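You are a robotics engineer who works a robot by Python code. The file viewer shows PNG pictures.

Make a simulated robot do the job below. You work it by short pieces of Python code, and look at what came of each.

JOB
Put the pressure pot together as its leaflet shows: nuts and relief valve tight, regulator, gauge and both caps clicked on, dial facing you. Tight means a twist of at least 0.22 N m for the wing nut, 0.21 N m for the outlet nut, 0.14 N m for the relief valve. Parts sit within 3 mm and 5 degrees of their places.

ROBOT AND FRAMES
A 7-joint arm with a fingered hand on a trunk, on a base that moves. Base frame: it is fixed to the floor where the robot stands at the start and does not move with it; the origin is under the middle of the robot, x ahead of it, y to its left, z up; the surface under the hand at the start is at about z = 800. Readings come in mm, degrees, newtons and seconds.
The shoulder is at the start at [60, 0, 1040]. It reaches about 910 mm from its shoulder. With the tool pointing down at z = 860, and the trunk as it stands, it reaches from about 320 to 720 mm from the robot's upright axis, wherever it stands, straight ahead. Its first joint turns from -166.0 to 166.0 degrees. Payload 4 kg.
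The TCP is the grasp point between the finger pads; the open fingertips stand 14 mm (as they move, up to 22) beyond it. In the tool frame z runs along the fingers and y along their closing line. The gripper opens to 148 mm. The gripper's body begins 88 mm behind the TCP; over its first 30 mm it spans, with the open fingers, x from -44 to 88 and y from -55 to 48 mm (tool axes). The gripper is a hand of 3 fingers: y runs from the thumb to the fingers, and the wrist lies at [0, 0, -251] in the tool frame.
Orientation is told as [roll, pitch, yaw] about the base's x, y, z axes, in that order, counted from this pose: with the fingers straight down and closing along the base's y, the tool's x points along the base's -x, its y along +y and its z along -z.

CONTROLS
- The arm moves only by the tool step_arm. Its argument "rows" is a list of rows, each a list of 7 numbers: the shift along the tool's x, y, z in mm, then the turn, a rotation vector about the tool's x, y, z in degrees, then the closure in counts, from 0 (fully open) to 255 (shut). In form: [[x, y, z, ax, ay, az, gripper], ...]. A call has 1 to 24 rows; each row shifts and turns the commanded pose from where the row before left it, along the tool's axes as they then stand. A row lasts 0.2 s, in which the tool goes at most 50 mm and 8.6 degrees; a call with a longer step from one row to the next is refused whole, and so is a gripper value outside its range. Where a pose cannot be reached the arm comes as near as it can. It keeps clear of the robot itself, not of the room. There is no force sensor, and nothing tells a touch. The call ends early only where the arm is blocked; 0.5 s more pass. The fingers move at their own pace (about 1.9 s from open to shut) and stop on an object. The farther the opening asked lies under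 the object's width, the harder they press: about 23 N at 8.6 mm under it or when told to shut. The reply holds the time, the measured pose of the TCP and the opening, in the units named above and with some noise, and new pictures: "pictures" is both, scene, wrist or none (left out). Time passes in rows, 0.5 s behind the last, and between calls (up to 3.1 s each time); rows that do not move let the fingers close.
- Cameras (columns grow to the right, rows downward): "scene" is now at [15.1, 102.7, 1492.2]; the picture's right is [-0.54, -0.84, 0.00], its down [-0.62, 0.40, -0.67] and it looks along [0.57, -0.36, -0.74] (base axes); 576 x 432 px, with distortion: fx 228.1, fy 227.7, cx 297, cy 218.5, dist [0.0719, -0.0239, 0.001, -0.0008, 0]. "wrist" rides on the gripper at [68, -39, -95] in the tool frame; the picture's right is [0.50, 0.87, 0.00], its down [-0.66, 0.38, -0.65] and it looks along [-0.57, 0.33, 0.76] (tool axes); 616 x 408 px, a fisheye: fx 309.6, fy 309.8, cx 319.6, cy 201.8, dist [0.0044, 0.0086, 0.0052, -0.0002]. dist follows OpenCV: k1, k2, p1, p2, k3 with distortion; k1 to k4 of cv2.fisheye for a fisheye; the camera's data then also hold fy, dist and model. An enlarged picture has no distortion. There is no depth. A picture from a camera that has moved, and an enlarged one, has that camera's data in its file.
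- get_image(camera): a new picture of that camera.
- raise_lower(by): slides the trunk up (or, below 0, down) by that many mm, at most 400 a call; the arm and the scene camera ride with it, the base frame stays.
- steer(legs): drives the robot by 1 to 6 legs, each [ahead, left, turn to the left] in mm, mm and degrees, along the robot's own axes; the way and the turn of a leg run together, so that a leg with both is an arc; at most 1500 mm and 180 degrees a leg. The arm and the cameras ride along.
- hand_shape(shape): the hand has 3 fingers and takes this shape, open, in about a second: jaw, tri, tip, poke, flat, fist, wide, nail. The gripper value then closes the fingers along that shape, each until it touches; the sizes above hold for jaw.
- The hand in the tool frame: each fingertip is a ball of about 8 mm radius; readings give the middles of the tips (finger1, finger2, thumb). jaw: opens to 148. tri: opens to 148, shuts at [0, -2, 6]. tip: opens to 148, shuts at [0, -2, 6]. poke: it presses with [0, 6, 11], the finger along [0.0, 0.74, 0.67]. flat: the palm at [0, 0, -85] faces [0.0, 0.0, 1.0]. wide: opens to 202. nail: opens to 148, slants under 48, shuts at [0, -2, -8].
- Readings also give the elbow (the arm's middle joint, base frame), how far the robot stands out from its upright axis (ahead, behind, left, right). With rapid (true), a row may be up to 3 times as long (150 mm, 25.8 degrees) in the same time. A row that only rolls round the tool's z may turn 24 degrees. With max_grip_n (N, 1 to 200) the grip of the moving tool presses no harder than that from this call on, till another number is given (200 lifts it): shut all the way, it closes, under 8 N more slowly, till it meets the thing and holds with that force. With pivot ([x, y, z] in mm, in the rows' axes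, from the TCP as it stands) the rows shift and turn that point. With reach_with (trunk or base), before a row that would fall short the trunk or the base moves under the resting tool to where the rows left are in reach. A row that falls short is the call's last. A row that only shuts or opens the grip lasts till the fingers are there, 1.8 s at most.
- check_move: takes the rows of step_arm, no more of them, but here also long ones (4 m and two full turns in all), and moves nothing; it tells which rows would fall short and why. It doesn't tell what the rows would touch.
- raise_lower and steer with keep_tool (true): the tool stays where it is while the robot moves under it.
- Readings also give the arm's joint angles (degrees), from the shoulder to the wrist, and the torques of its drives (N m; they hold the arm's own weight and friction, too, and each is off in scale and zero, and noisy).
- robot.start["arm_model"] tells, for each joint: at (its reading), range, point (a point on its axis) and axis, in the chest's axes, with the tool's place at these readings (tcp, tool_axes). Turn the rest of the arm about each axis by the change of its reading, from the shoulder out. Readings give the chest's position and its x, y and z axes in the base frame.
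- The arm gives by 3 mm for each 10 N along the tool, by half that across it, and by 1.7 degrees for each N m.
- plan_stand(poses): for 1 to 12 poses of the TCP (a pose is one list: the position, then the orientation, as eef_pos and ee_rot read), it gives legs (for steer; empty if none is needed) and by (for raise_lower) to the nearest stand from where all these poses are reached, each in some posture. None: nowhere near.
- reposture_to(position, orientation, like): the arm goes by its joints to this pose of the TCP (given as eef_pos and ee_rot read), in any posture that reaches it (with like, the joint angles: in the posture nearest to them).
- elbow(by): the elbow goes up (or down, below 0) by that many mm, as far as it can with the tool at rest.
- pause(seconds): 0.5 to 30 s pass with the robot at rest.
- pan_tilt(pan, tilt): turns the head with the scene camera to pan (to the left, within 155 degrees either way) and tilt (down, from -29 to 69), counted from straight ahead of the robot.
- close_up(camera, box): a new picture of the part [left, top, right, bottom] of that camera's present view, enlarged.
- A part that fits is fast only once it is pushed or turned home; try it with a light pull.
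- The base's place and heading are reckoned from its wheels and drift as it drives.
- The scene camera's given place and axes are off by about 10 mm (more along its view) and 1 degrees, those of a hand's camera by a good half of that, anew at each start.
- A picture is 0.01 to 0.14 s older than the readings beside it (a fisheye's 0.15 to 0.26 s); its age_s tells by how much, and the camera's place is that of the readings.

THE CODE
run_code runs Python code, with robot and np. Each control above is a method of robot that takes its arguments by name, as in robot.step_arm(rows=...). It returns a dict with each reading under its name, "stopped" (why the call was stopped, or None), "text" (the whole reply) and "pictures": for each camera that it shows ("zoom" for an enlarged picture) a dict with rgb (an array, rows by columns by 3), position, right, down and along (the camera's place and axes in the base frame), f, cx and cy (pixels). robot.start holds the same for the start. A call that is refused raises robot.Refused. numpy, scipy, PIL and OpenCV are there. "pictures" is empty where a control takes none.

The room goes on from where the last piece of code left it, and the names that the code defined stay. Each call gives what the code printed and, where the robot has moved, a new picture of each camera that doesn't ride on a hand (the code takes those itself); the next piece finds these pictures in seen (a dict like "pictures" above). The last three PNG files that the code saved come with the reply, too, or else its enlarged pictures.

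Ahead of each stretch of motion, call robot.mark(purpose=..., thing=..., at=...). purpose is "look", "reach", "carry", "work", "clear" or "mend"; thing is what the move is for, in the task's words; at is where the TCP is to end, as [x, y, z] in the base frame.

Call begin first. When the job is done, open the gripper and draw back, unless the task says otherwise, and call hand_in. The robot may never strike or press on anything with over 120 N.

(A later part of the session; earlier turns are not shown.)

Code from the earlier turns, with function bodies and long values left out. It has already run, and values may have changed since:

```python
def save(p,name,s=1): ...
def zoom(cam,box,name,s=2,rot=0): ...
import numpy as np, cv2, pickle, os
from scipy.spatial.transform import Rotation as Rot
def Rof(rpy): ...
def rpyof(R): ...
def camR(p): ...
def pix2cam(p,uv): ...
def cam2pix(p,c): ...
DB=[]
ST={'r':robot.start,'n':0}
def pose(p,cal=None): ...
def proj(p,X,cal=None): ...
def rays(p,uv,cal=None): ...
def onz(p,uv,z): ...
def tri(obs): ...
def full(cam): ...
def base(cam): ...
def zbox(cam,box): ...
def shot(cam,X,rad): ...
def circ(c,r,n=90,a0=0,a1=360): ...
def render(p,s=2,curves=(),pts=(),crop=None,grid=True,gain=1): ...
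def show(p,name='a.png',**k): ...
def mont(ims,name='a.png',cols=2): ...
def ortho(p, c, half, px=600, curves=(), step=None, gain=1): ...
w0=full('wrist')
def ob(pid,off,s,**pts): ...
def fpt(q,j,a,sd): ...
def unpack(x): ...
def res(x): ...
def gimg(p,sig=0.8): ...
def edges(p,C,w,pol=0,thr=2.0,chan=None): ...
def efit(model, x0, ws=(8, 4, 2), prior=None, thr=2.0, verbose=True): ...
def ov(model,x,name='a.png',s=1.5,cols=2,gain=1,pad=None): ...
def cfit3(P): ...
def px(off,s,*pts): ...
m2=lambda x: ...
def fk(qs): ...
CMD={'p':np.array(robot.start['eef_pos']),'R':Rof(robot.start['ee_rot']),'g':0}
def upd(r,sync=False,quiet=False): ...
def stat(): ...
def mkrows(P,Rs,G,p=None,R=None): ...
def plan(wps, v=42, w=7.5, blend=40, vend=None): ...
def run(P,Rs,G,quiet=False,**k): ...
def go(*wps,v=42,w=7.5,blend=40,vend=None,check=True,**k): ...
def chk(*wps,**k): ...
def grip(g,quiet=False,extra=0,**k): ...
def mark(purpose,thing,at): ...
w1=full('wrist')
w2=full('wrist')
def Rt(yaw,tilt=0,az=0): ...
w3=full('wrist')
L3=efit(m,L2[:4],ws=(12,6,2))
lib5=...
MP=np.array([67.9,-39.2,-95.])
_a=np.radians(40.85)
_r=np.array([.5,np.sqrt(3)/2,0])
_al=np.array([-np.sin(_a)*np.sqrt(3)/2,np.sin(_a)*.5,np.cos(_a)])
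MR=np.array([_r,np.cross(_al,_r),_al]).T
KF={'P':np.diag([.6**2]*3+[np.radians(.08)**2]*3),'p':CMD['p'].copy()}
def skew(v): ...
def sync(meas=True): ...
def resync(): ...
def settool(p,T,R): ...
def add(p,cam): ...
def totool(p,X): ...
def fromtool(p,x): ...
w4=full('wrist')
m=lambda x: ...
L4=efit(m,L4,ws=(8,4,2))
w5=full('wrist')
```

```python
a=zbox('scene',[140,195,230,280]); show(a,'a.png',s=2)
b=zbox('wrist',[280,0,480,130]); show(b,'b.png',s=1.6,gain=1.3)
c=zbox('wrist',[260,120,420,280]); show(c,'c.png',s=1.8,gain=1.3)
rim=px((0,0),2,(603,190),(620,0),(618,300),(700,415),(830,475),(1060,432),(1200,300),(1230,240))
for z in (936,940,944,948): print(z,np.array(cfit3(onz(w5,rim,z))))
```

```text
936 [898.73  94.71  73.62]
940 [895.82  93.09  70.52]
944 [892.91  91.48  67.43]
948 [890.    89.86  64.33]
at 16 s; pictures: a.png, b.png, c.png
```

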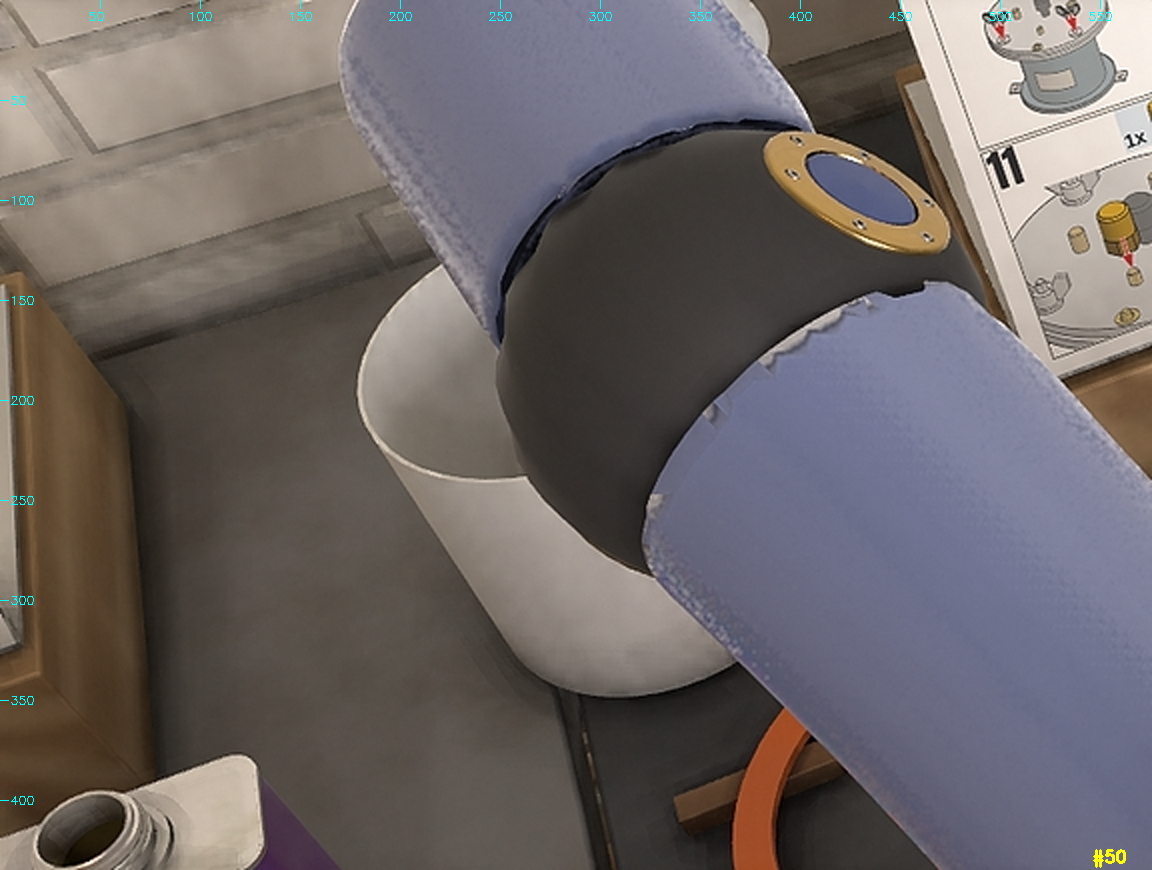

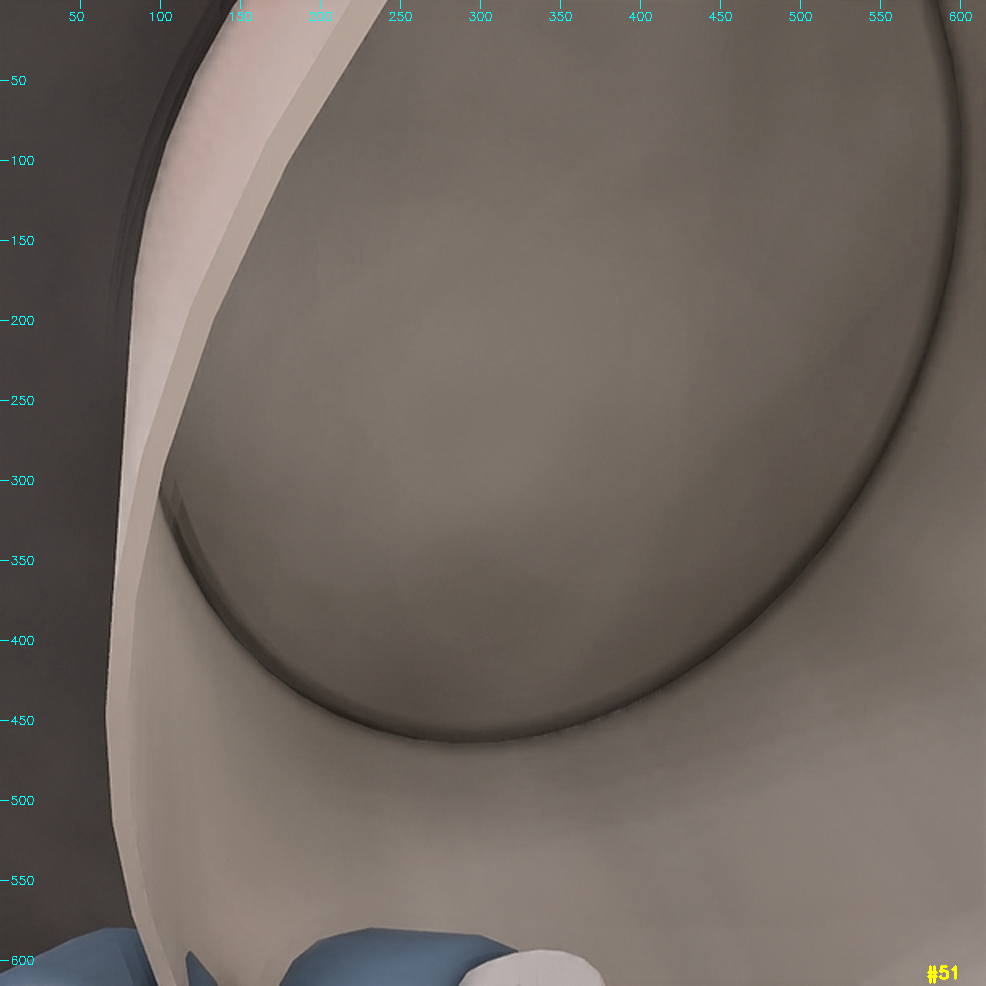

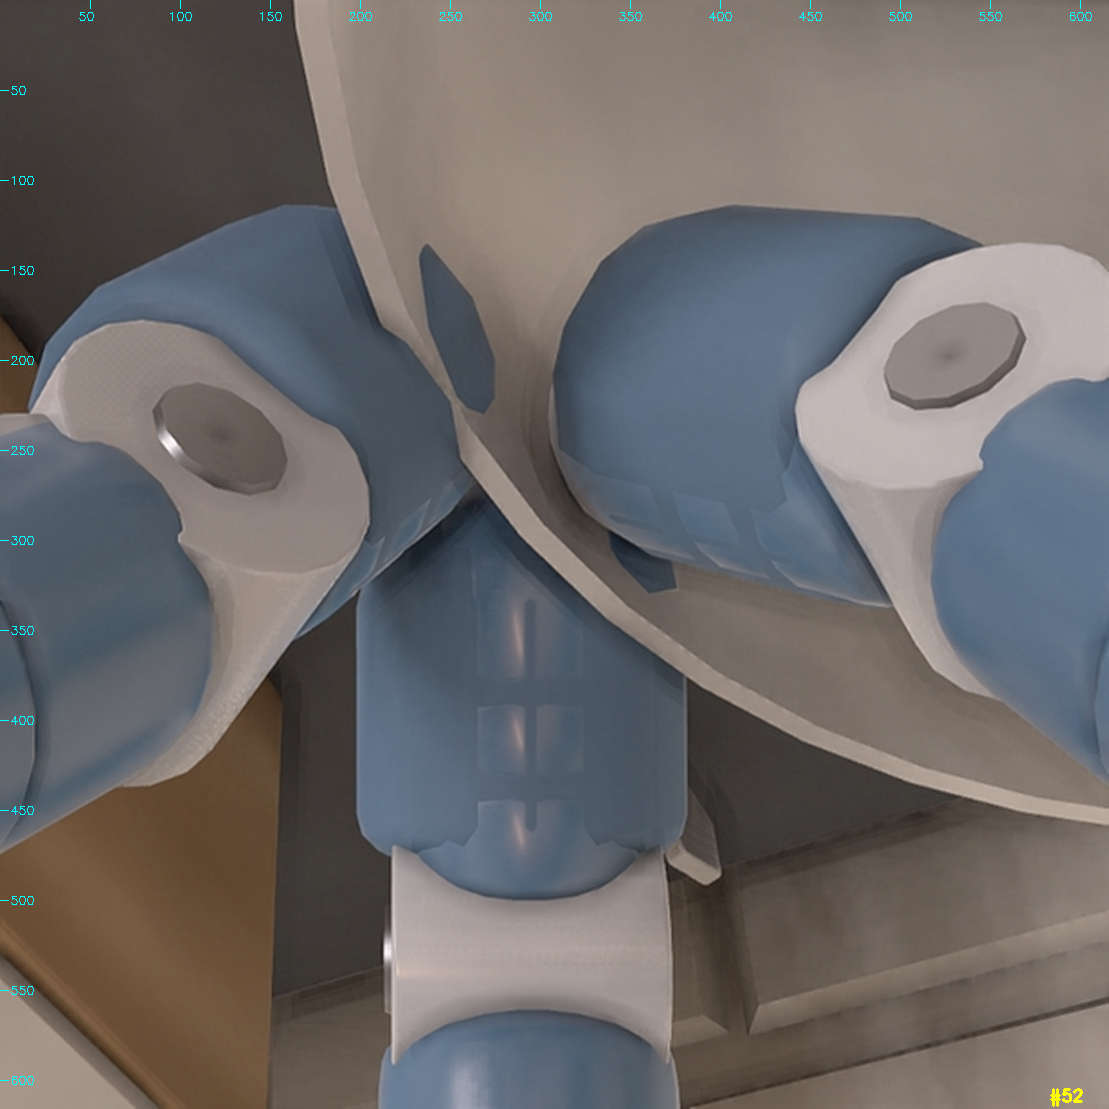

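```python
def ball(p,X,r,n=40):
    o,_=pose(p); d=np.array(X)-o; L=np.linalg.norm(d); d/=L; u=np.cross(d,[0,0,1.]); u/=np.linalg.norm(u); v=np.cross(d,u); a=np.linspace(0,2*np.pi,n)[:,None]
    return X-d*r*r/L+(u*np.cos(a)+v*np.sin(a))*r*np.sqrt(1-r*r/L/L)
def tcirc(c,tx,ty,dz,r,n=90,a0=0,a1=360):
    return np.array(c)+circ([0,0,dz],r,n,a0,a1)@Rot.from_rotvec(np.radians([tx,ty,0])).as_matrix().T
p=DB[52]; show(p,'a.png',s=1.6,curves=[ball(p,fromtool(p,t),8) for t in p['tips']],gain=1.3)
m=lambda x:[(w5,tcirc(x[:3],x[3],x[4],0,64.2,120),0),(DB[51],tcirc(x[:3],x[3],x[4],-138,63,60,-120,60),0),(DB[50],tcirc(x[:3],x[3],x[4],0,65,50,50,160),0),(DB[50],tcirc(x[:3],x[3],x[4],-140,65,40,110,190),0)]
ov(m,[891,90,947,0,0],'b.png',s=1.2)
x=efit(m,[891,90,947,0,0],ws=(30,15,8,4,2)); ov(m,x,'c.png',s=1.2)
```

```text
fit [893.1   89.38 946.92   0.3    0.27] n 187 of 270 med 0.31 px in 0.76
at 16 s; pictures: a.png, b.png, c.png
```

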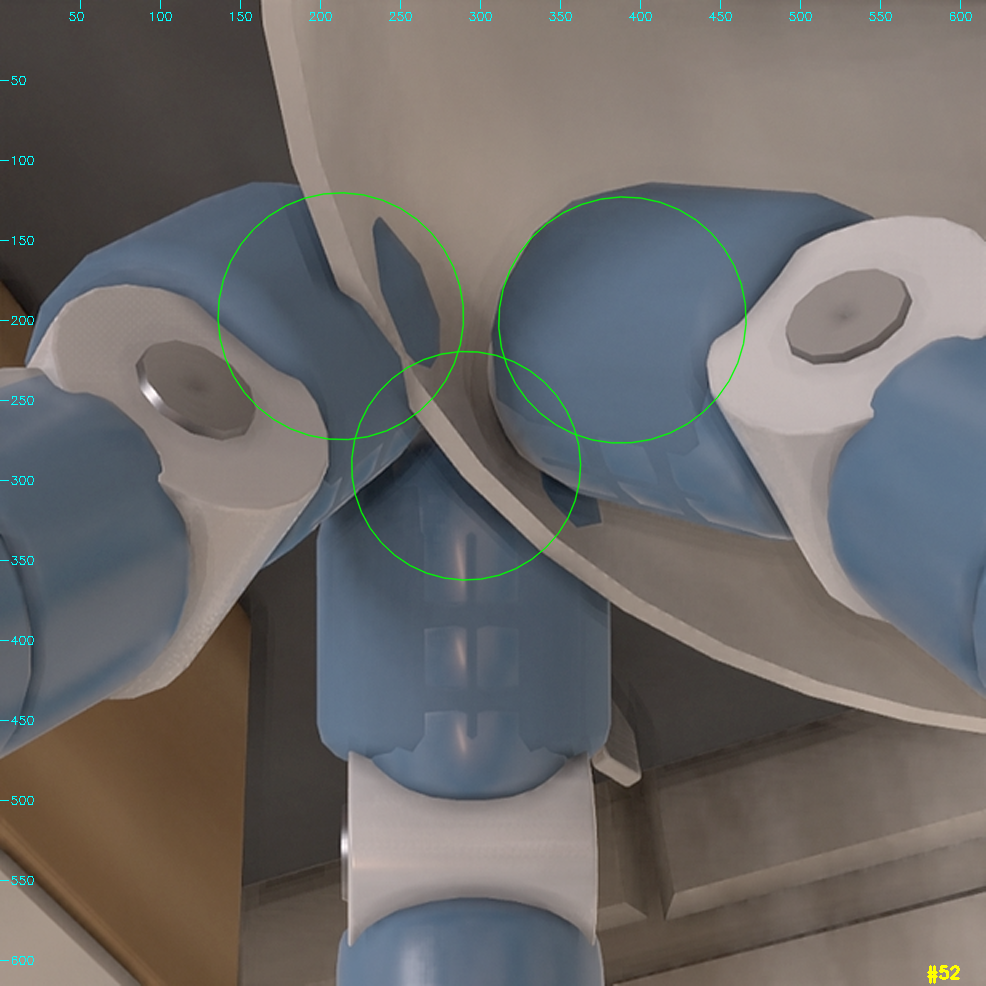

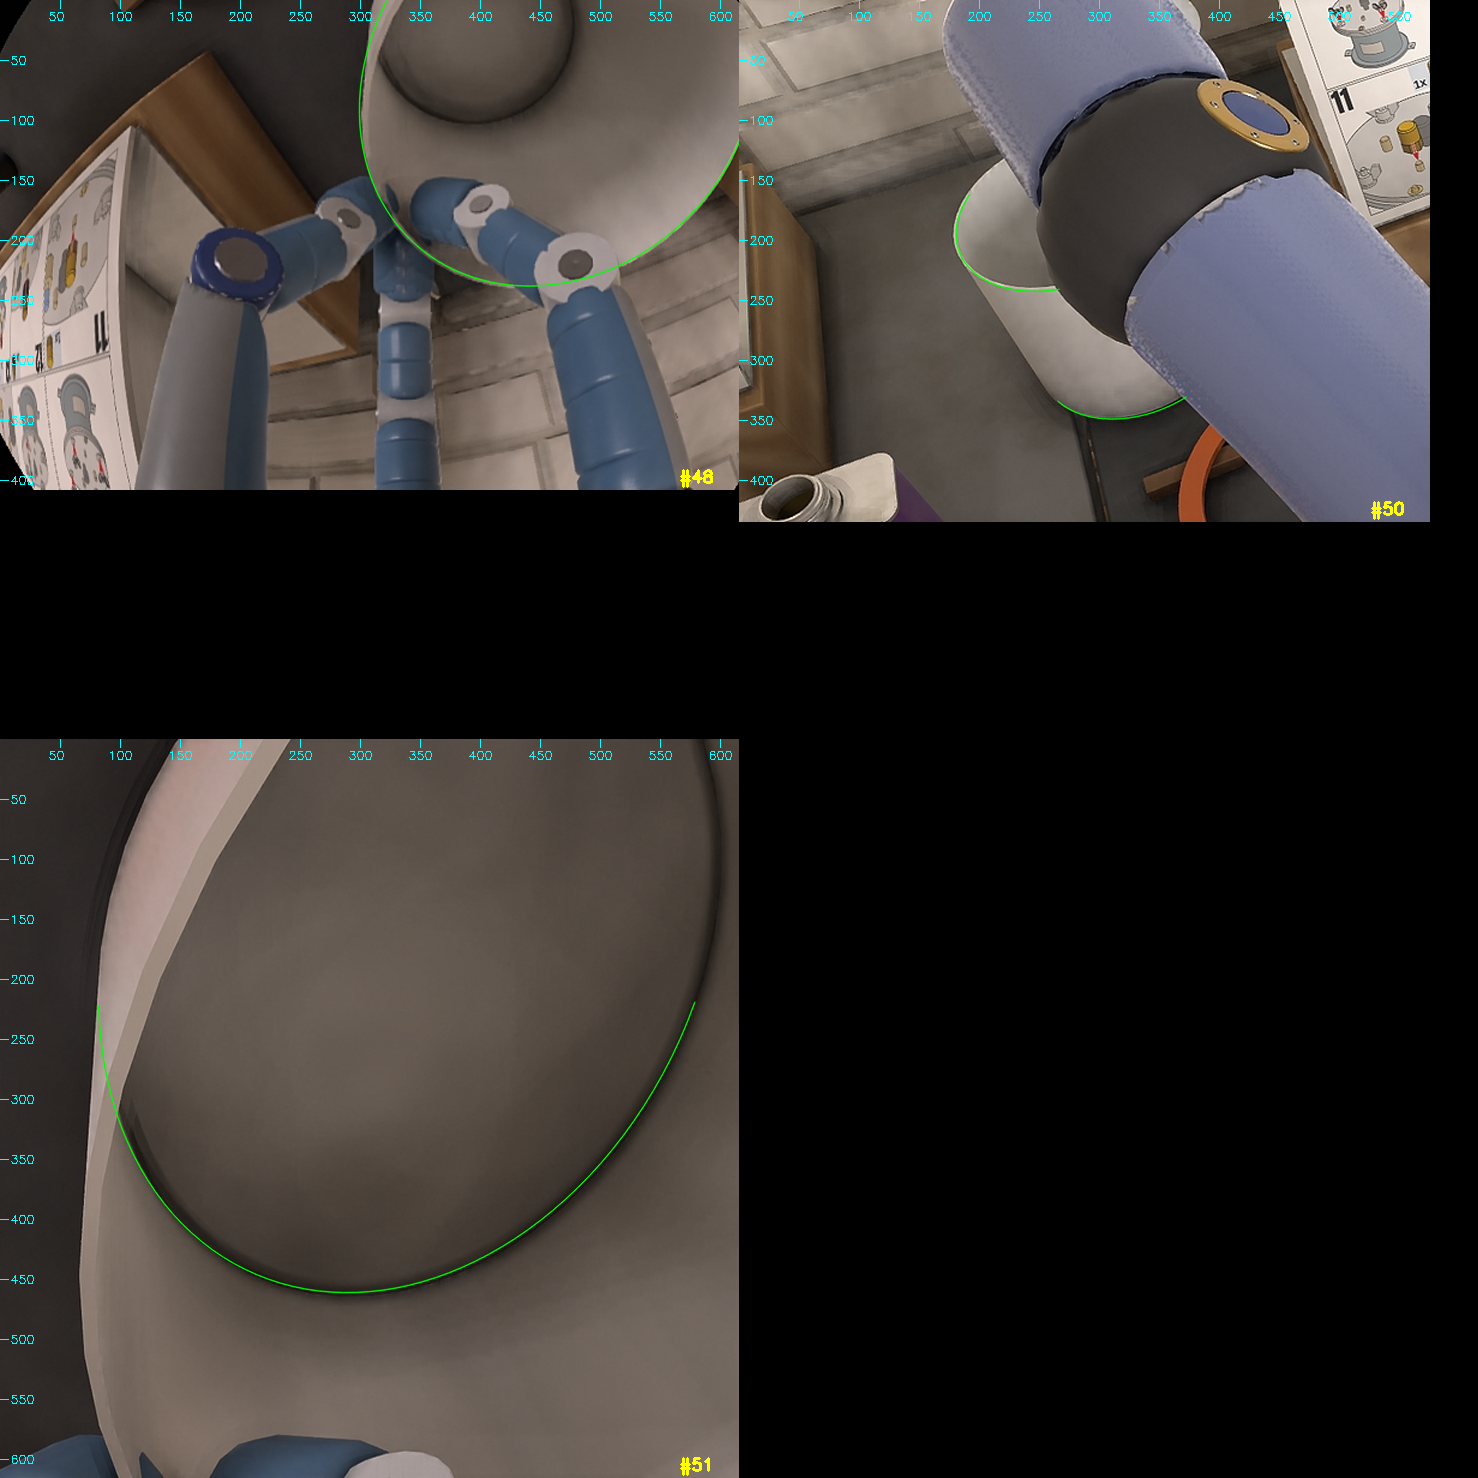

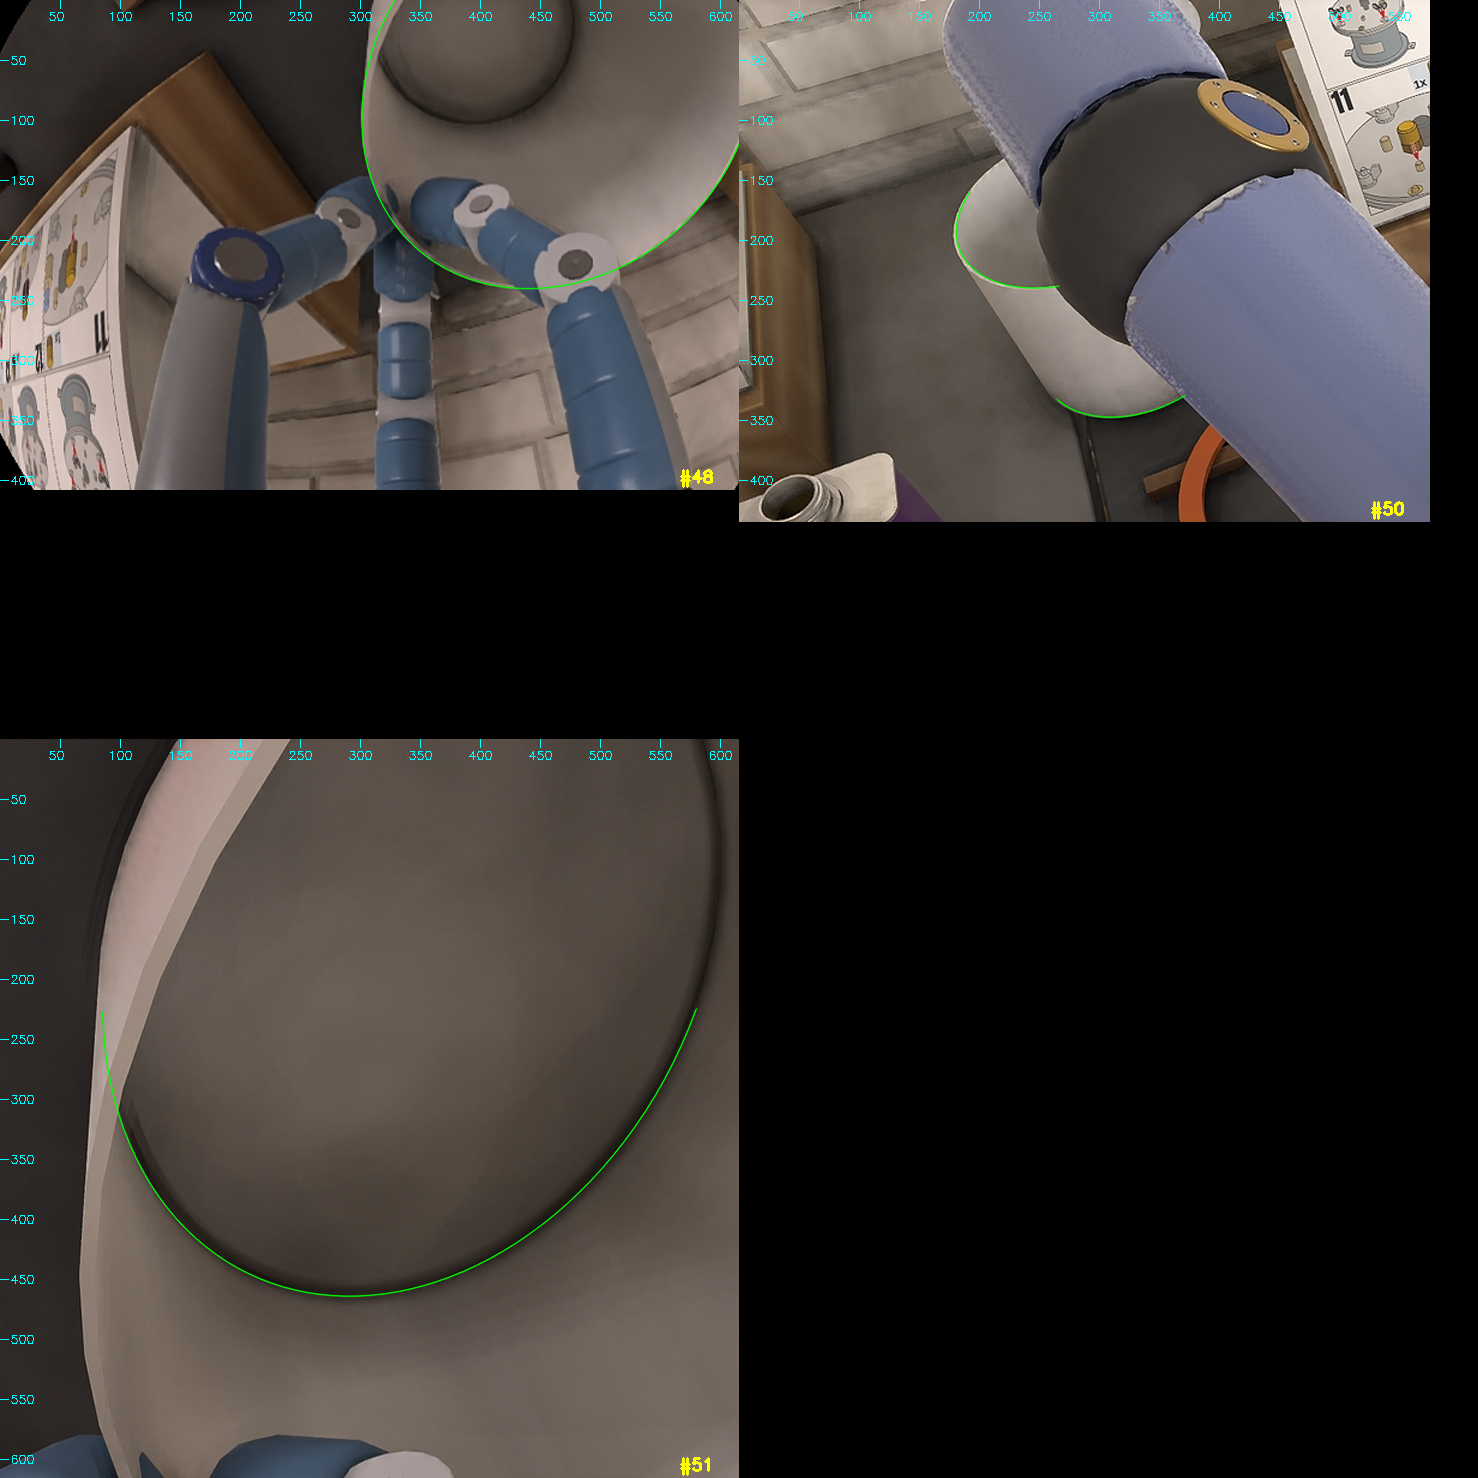

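```python
LX=x
def oncyl(p,uv,c,r,far=True):
    o,d=rays(p,uv); out=[]
    for k in d:
        a=k[:2]@k[:2]; b=2*(o[:2]-c[:2])@k[:2]; cc=((o[:2]-c[:2])**2).sum()-r*r; t=(-b+(1 if far else -1)*np.sqrt(max(b*b-4*a*cc,0)))/2/a; out.append(o+t*k)
    return np.array(out)
p=DB[52]
rimi=px((0,0),1.6,(290,0),(318,140),(365,245),(410,355),(480,460),(560,540),(700,640),(900,708))
print(onz(p,rimi,947)[:,:2], np.array(cfit3(onz(p,rimi,947))))
c=np.array(cfit3(onz(p,rimi,947)))
print('patch',oncyl(p,px((0,0),1.6,(380,218),(408,290),(430,366),(560,510),(598,520)),c,c[2]))
print('tips',fromtool(p,p['tips']))
```

```text
[[865.58  33.15]
 [873.23  30.19]
 [880.35  28.97]
 [888.46  27.35]
 [897.91  27.07]
 [906.72  28.32]
 [920.29  32.41]
 [934.39  41.9 ]] [893.61  91.14  64.13]
patch [[885.01  27.58 937.21]
 [889.14  27.16 939.55]
 [891.77  27.03 944.24]
 [907.19  28.46 943.78]
 [911.46  29.54 941.45]]
tips [[900.4   36.97 936.55]
 [906.38  22.29 936.48]
 [890.89  21.28 936.24]]
at 16 s; pictures: none, as the robot has not moved
```

```python
mark('mend','liner',[893,90,975])
grip(215)
chk(([899,30,968],None),([893,90,975],Rt(-60,2.5,13)),([893,90,934],None))
go(([899,30,968],None,215),([892,89,975],Rt(-60,2.5,13),60),v=30,blend=12); sync()
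r=robot.hand_shape(shape='tri'); CMD['g']=0; upd(r); sync()
w6=full('wrist'); m=lambda x:[(w6,circ([x[0],x[1],x[2]],65),-1)]
L5=efit(m,[893,89.5,946.5],ws=(8,4,2)); print(totool(w6,L5)); show(w6,'a.png',s=2,curves=[c[1] for c in m(L5)]+[ball(w6,fromtool(w6,t),8) for t in w6['tips']],gain=1.3)
```

```text
t 17.1 pos [900.9, 27.6, 942.5] rot [1.9, -0.6, -59.8] err [-0.04  0.74 -0.22] [0.13 0.03 0.09] gap 21.2 g 215 
  q [-21.7, 73.2, -47.1, 38.7, 46.0, 77.6, -36.6] tq [0.09, -21.21, -3.52, -4.91, -0.03, 0.04, -0.01] 
  tips [[16.4, 9.6, 5.5], [-16.7, 9.0, 7.5], [0.4, -19.6, 5.5]] chest [192.4, -59.8, 1154.8] 
5 rows: every row is in reach
fingertips at the last pose, as now bent (base frame): [[893.0, 110.0, 928.0], [910.0, 80.0, 928.0], [876.0, 80.0, 927.0]]
t 18.6 pos [892.5, 90.1, 974.4] rot [2.4, -0.5, -59.9] err [ 0.5  1.1 -0.6] [0.2  0.11 0.12] gap 74.0 g 60 
  q [-26.1, 71.1, -46.5, 35.9, 44.3, 80.7, -29.7] tq [0.51, -21.13, -2.99, -4.9, 0.04, 0.03, -0.05] 
  tips [[37.9, 22.0, 6.0], [-38.5, 22.7, 5.3], [0.4, -46.1, 5.7]] chest [192.4, -59.8, 1154.8] 
t 19.6 pos [892.5, 89.9, 974.3] rot [2.4, -0.5, -59.9] err [ 0.4   0.64 -0.6 ] [0.16 0.08 0.09] gap 144.5 g 0 
  q [-26.0, 71.1, -46.4, 35.9, 44.4, 80.7, -29.7] tq [0.13, -21.24, -3.29, -5.09, -0.05, 0.03, -0.01] 
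  tips [[71.5, 40.4, 5.7], [-69.3, 41.2, 6.4], [0.0, -80.9, 6.5]] chest [192.4, -59.8, 1154.8] 
fit [896.06  90.57 945.04] n 84 of 90 med 0.13 px in 0.96
[-0.59  2.72 29.91]
at 20 s; pictures: scene, a.png
```

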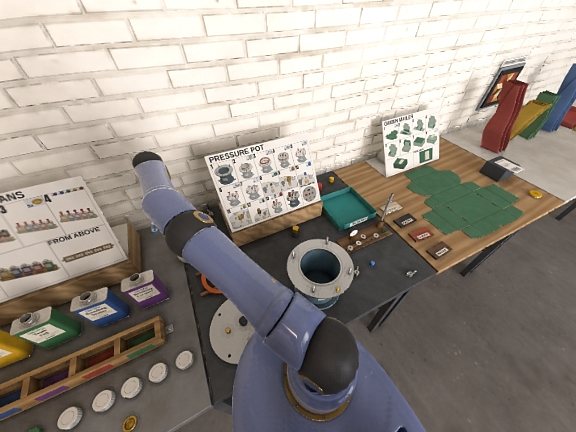

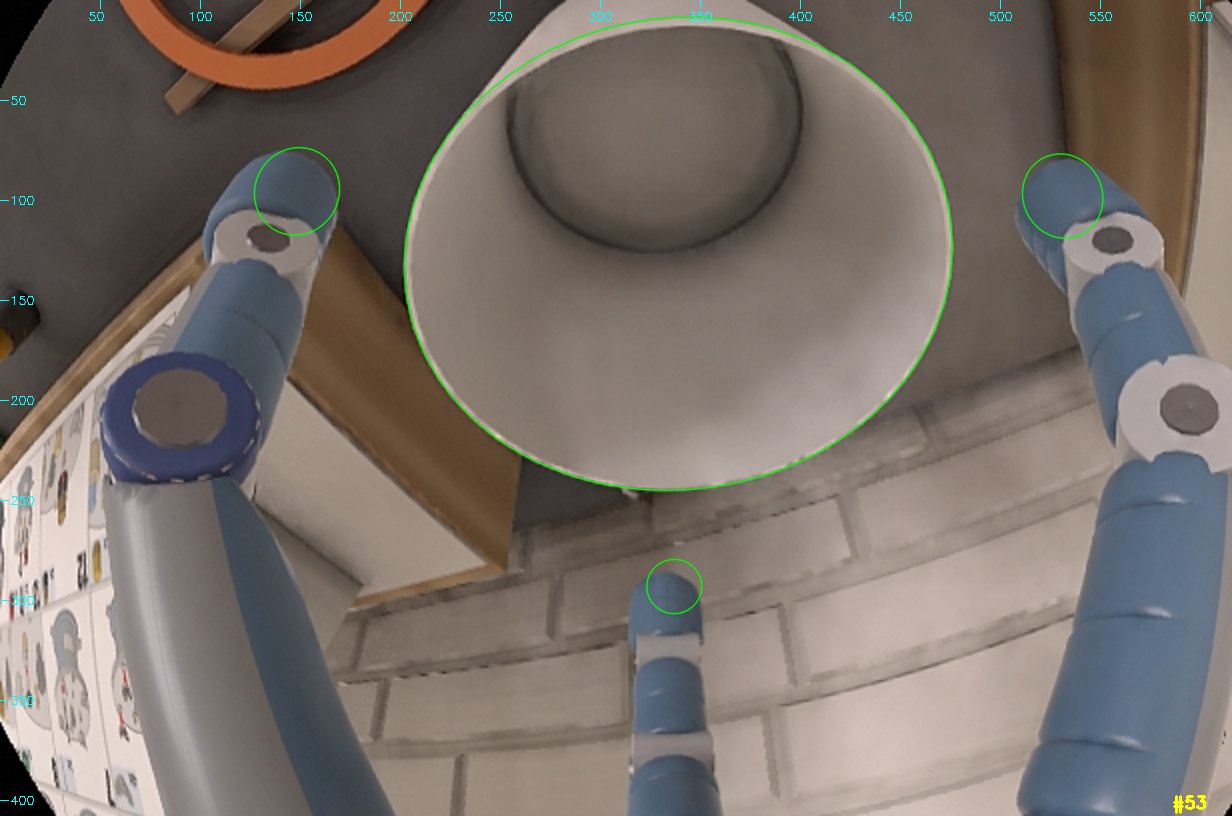

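```python
T3=[shot('wrist',fromtool(w6,t),22) for t in w6['tips']]
mont([render(p,s=1,curves=[ball(p,fromtool(p,t),8) for t in p['tips']],gain=1.3) for p in T3],'a.png',3)
show(w3,'b.png',s=2,curves=[ball(w3,np.array(w3['position'])+camR(w3)@MR.T@(t-MP),8) for t in w3['tips']],gain=1.3)
```

```text
at 20 s; pictures: a.png, b.png
```

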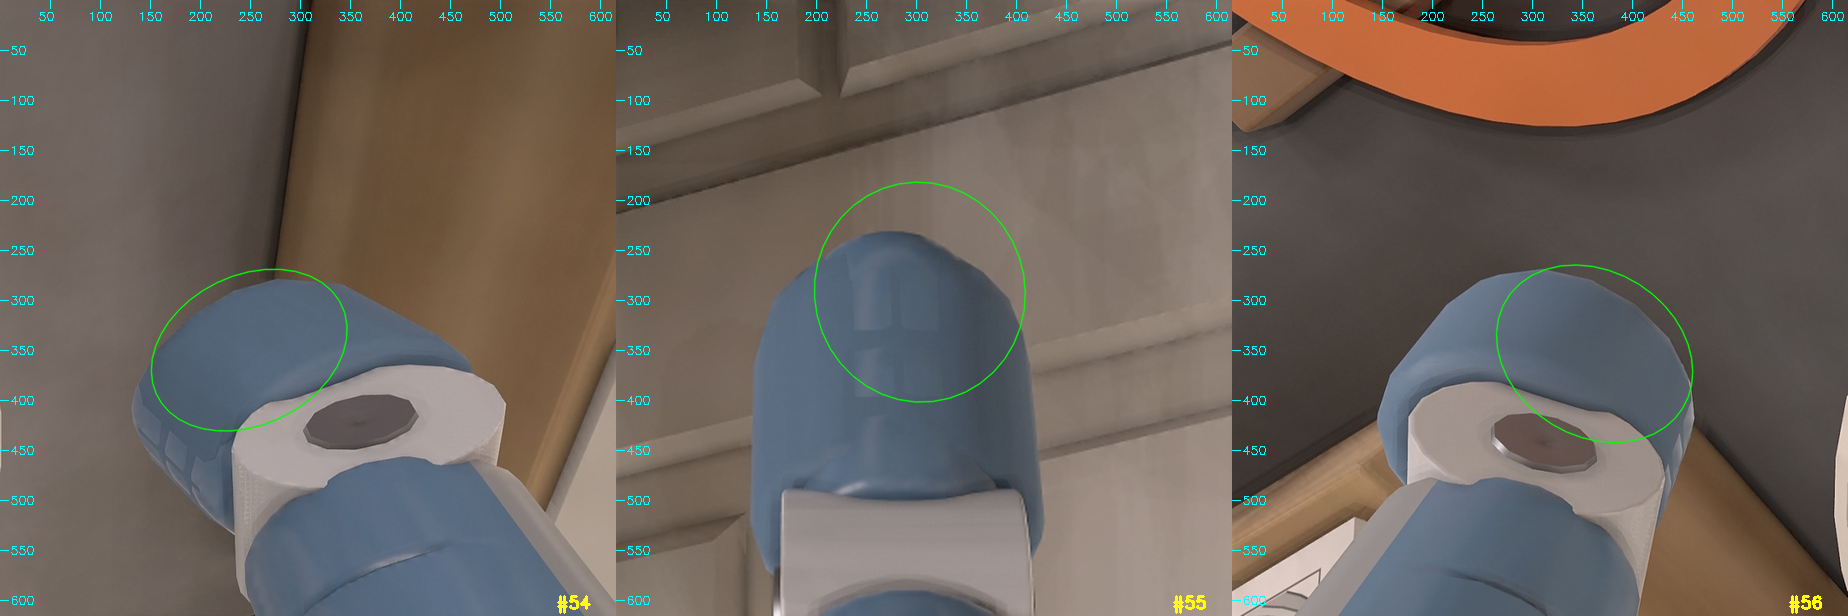

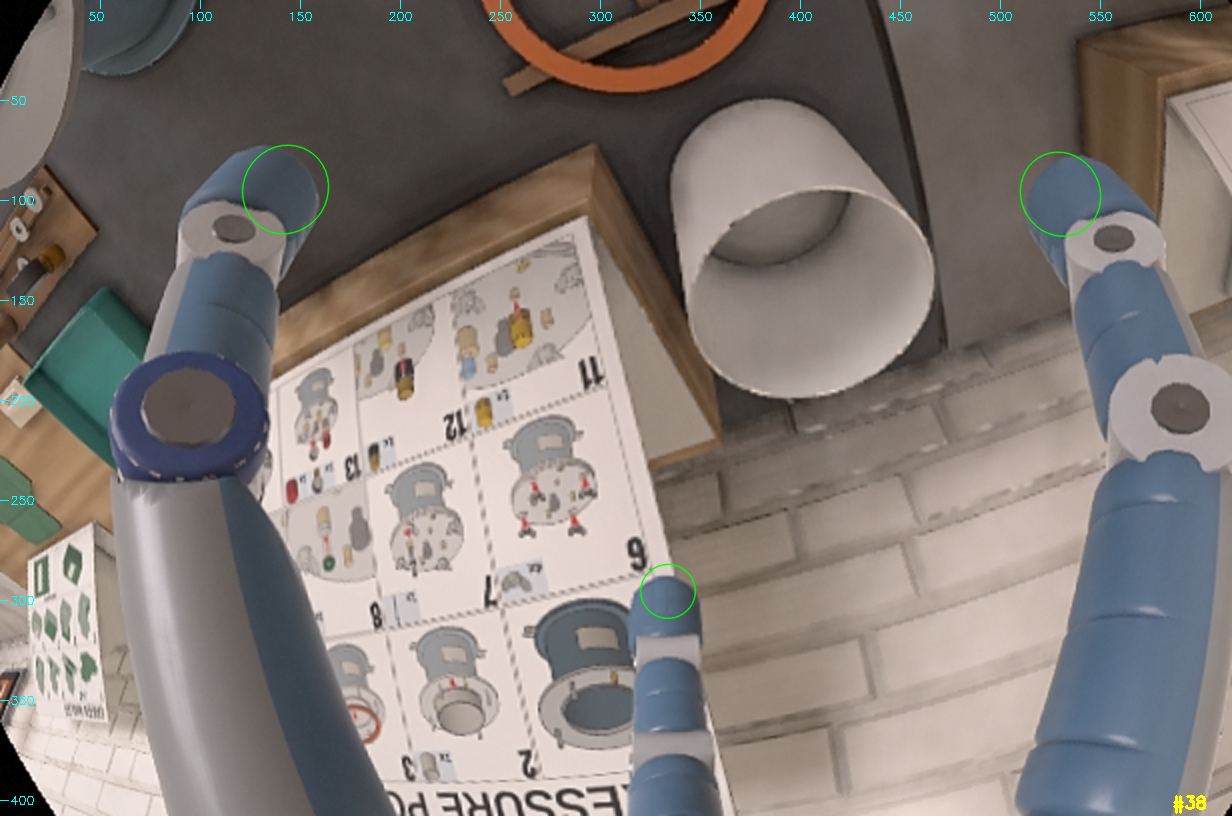

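```python
mark('mend','liner',[894.5,90,933])
go(([894.5,90,933],None),v=20); sync()
w7=full('wrist')
grip(42,extra=1)
w8=full('wrist'); mont([render(w7,s=1.4),render(w8,s=1.4)])
```

```text
t 20.8 pos [895.7, 88.4, 932.9] rot [2.3, -0.6, -60.0] err [ 1.2 -1.6 -0.1] [-0.01  0.1  -0.03] gap 148.0 g 0 
  q [-26.7, 75.2, -48.5, 36.9, 48.1, 77.3, -30.9] tq [-0.31, -21.96, -3.46, -4.52, -0.02, -0.06, -0.04] 
  tips [[71.5, 40.4, 5.7], [-71.7, 41.5, 5.6], [0.6, -81.9, 5.4]] chest [192.7, -60.5, 1154.5] 
t 22.1 pos [895.6, 88.5, 933.2] rot [2.3, -0.6, -60.0] err [ 0.91 -1.23  0.22] [-0.    0.09 -0.02] gap 126.1 g 42 
  q [-26.8, 75.2, -48.6, 36.9, 48.1, 77.3, -30.9] tq [0.27, -21.45, -3.56, -5.16, 0.0, 0.02, 0.0] 
  tips [[60.4, 34.8, 6.7], [-60.1, 34.0, 7.6], [-0.8, -70.2, 7.3]] chest [192.6, -60.5, 1154.5]
at 22 s; pictures: scene, a.png
```

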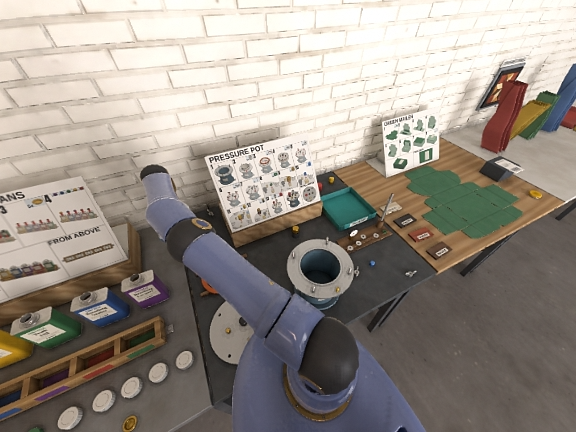

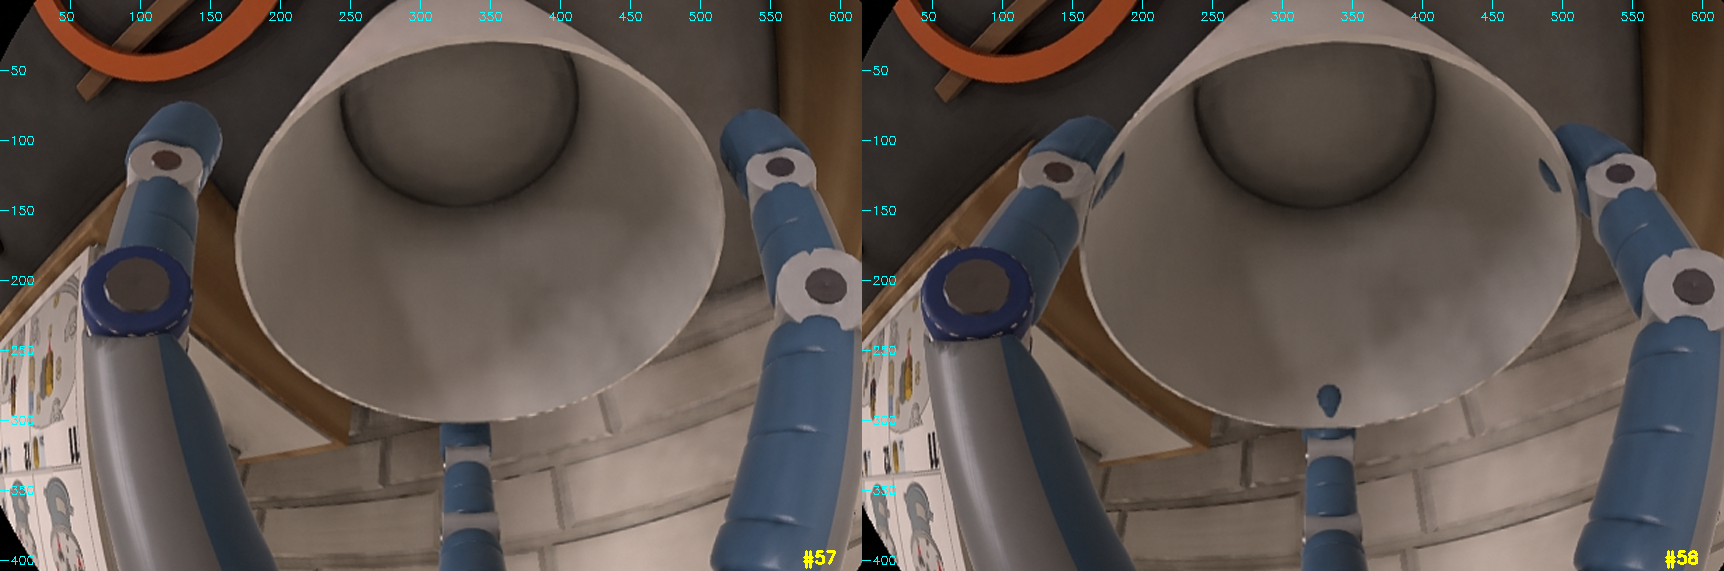

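```python
mark('carry','liner',[486,-246,1135])
go(([890,89,965],None),v=20); sync()
w9=full('wrist')
def linerfit(p,x0,ws=(10,5,2)):
    m=lambda x:[(p,tcirc(x[:3],x[3],x[4],0,65,120),-1),(p,tcirc(x[:3],x[3],x[4],-138.5,62.5,120),0)]
    return efit(m,x0,ws=ws),m
x,m=linerfit(w8,[895,89,945,0,0]); print(totool(w8,x[:3]))
x,m=linerfit(w9,np.r_[fromtool(w9,totool(w8,x[:3])),0,0]); print(totool(w9,x[:3])); ov(m,x,'a.png',s=2)
a=zbox('scene',[175,185,255,245]); show(a,'b.png',s=2,gain=1.5)
```

```text
t 23.4 pos [889.3, 89.3, 965.9] rot [2.4, -0.6, -59.9] err [-0.7  0.3  0.9] [0.05 0.   0.08] gap 126.1 g 42 
  q [-27.7, 71.4, -48.7, 39.1, 46.8, 79.2, -31.4] tq [0.46, -21.28, -3.84, -5.34, -0.02, 0.11, 0.03] 
  tips [[60.0, 34.8, 6.4], [-60.1, 34.0, 7.6], [0.1, -71.2, 6.2]] chest [192.7, -60.5, 1154.5] 
fit [894.6   87.32 945.95   0.2    0.09] n 181 of 240 med 0.20 px in 0.85
[ -2.19  -0.74 -12.99]
fit [889.99  86.51 978.27   0.26   0.24] n 178 of 240 med 0.21 px in 0.85
[ -2.39  -0.64 -13.15]
at 23 s; pictures: scene, a.png, b.png
```

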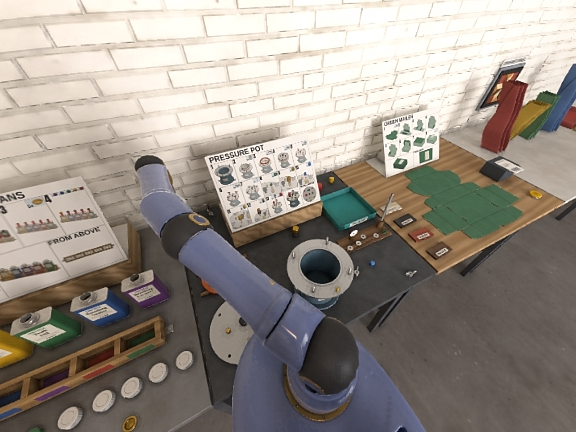

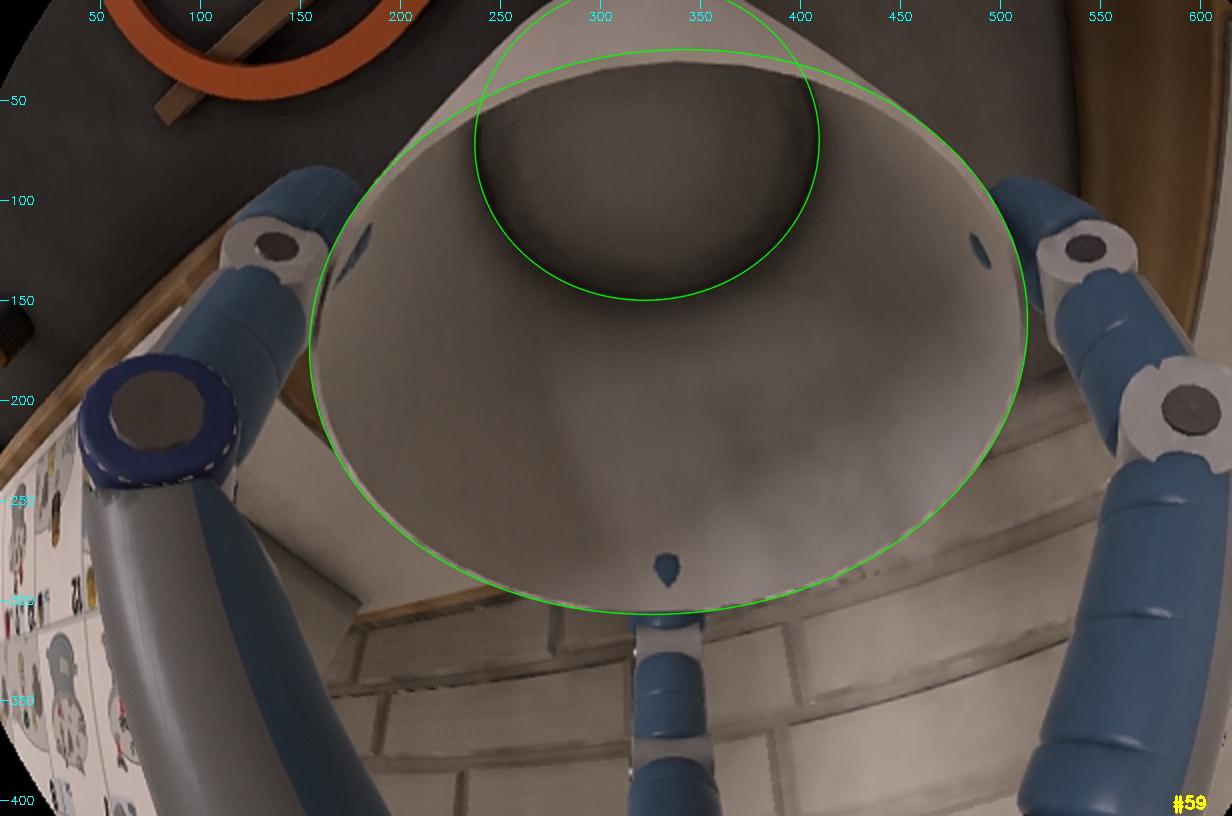

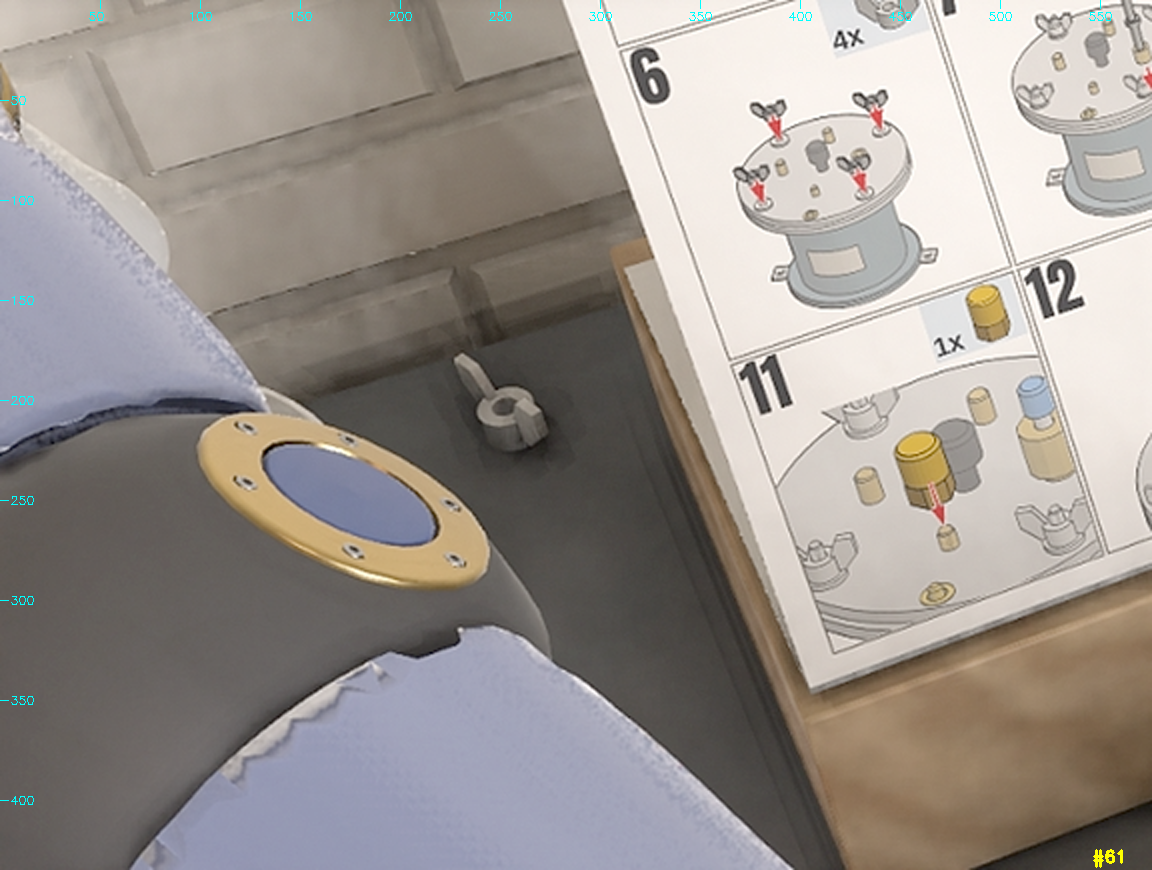

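```python
Rl=Rot.from_euler('z',-6,degrees=True).as_matrix()@CMD['R']
wps=(([820,70,1060],None),([690,-30,1135],None),([486,-245,1135],Rl),([486,-245,1094],None))
chk(*wps)
go(*wps,v=36,blend=60); sync()
s4=full('scene'); a=shot('scene',[486,-245,1000],150); b=zbox('wrist',[130,0,530,20]); 
mont([render(a,s=1.5),render(b,s=1.5,gain=1.3)])
```

```text
17 rows: every row is in reach
fingertips at the last pose, as now bent (base frame): [[493.0, -175.0, 1089.0], [541.0, -285.0, 1089.0], [421.0, -273.0, 1085.0]]
t 27.9 pos [484.7, -244.2, 1093.6] rot [2.4, -0.7, -65.7] err [-1.3  0.8 -0.4] [-0.05 -0.04  0.27] gap 125.5 g 42 
  q [-80.1, 11.8, -125.5, 129.7, 14.0, 56.6, -78.0] tq [-0.19, 2.14, -1.6, -6.07, -0.05, -0.06, 0.04] 
  tips [[60.3, 34.6, 7.3], [-60.1, 34.0, 7.6], [0.1, -71.2, 6.2]] chest [192.5, -60.0, 1152.9]
at 28 s; pictures: scene, a.png
```

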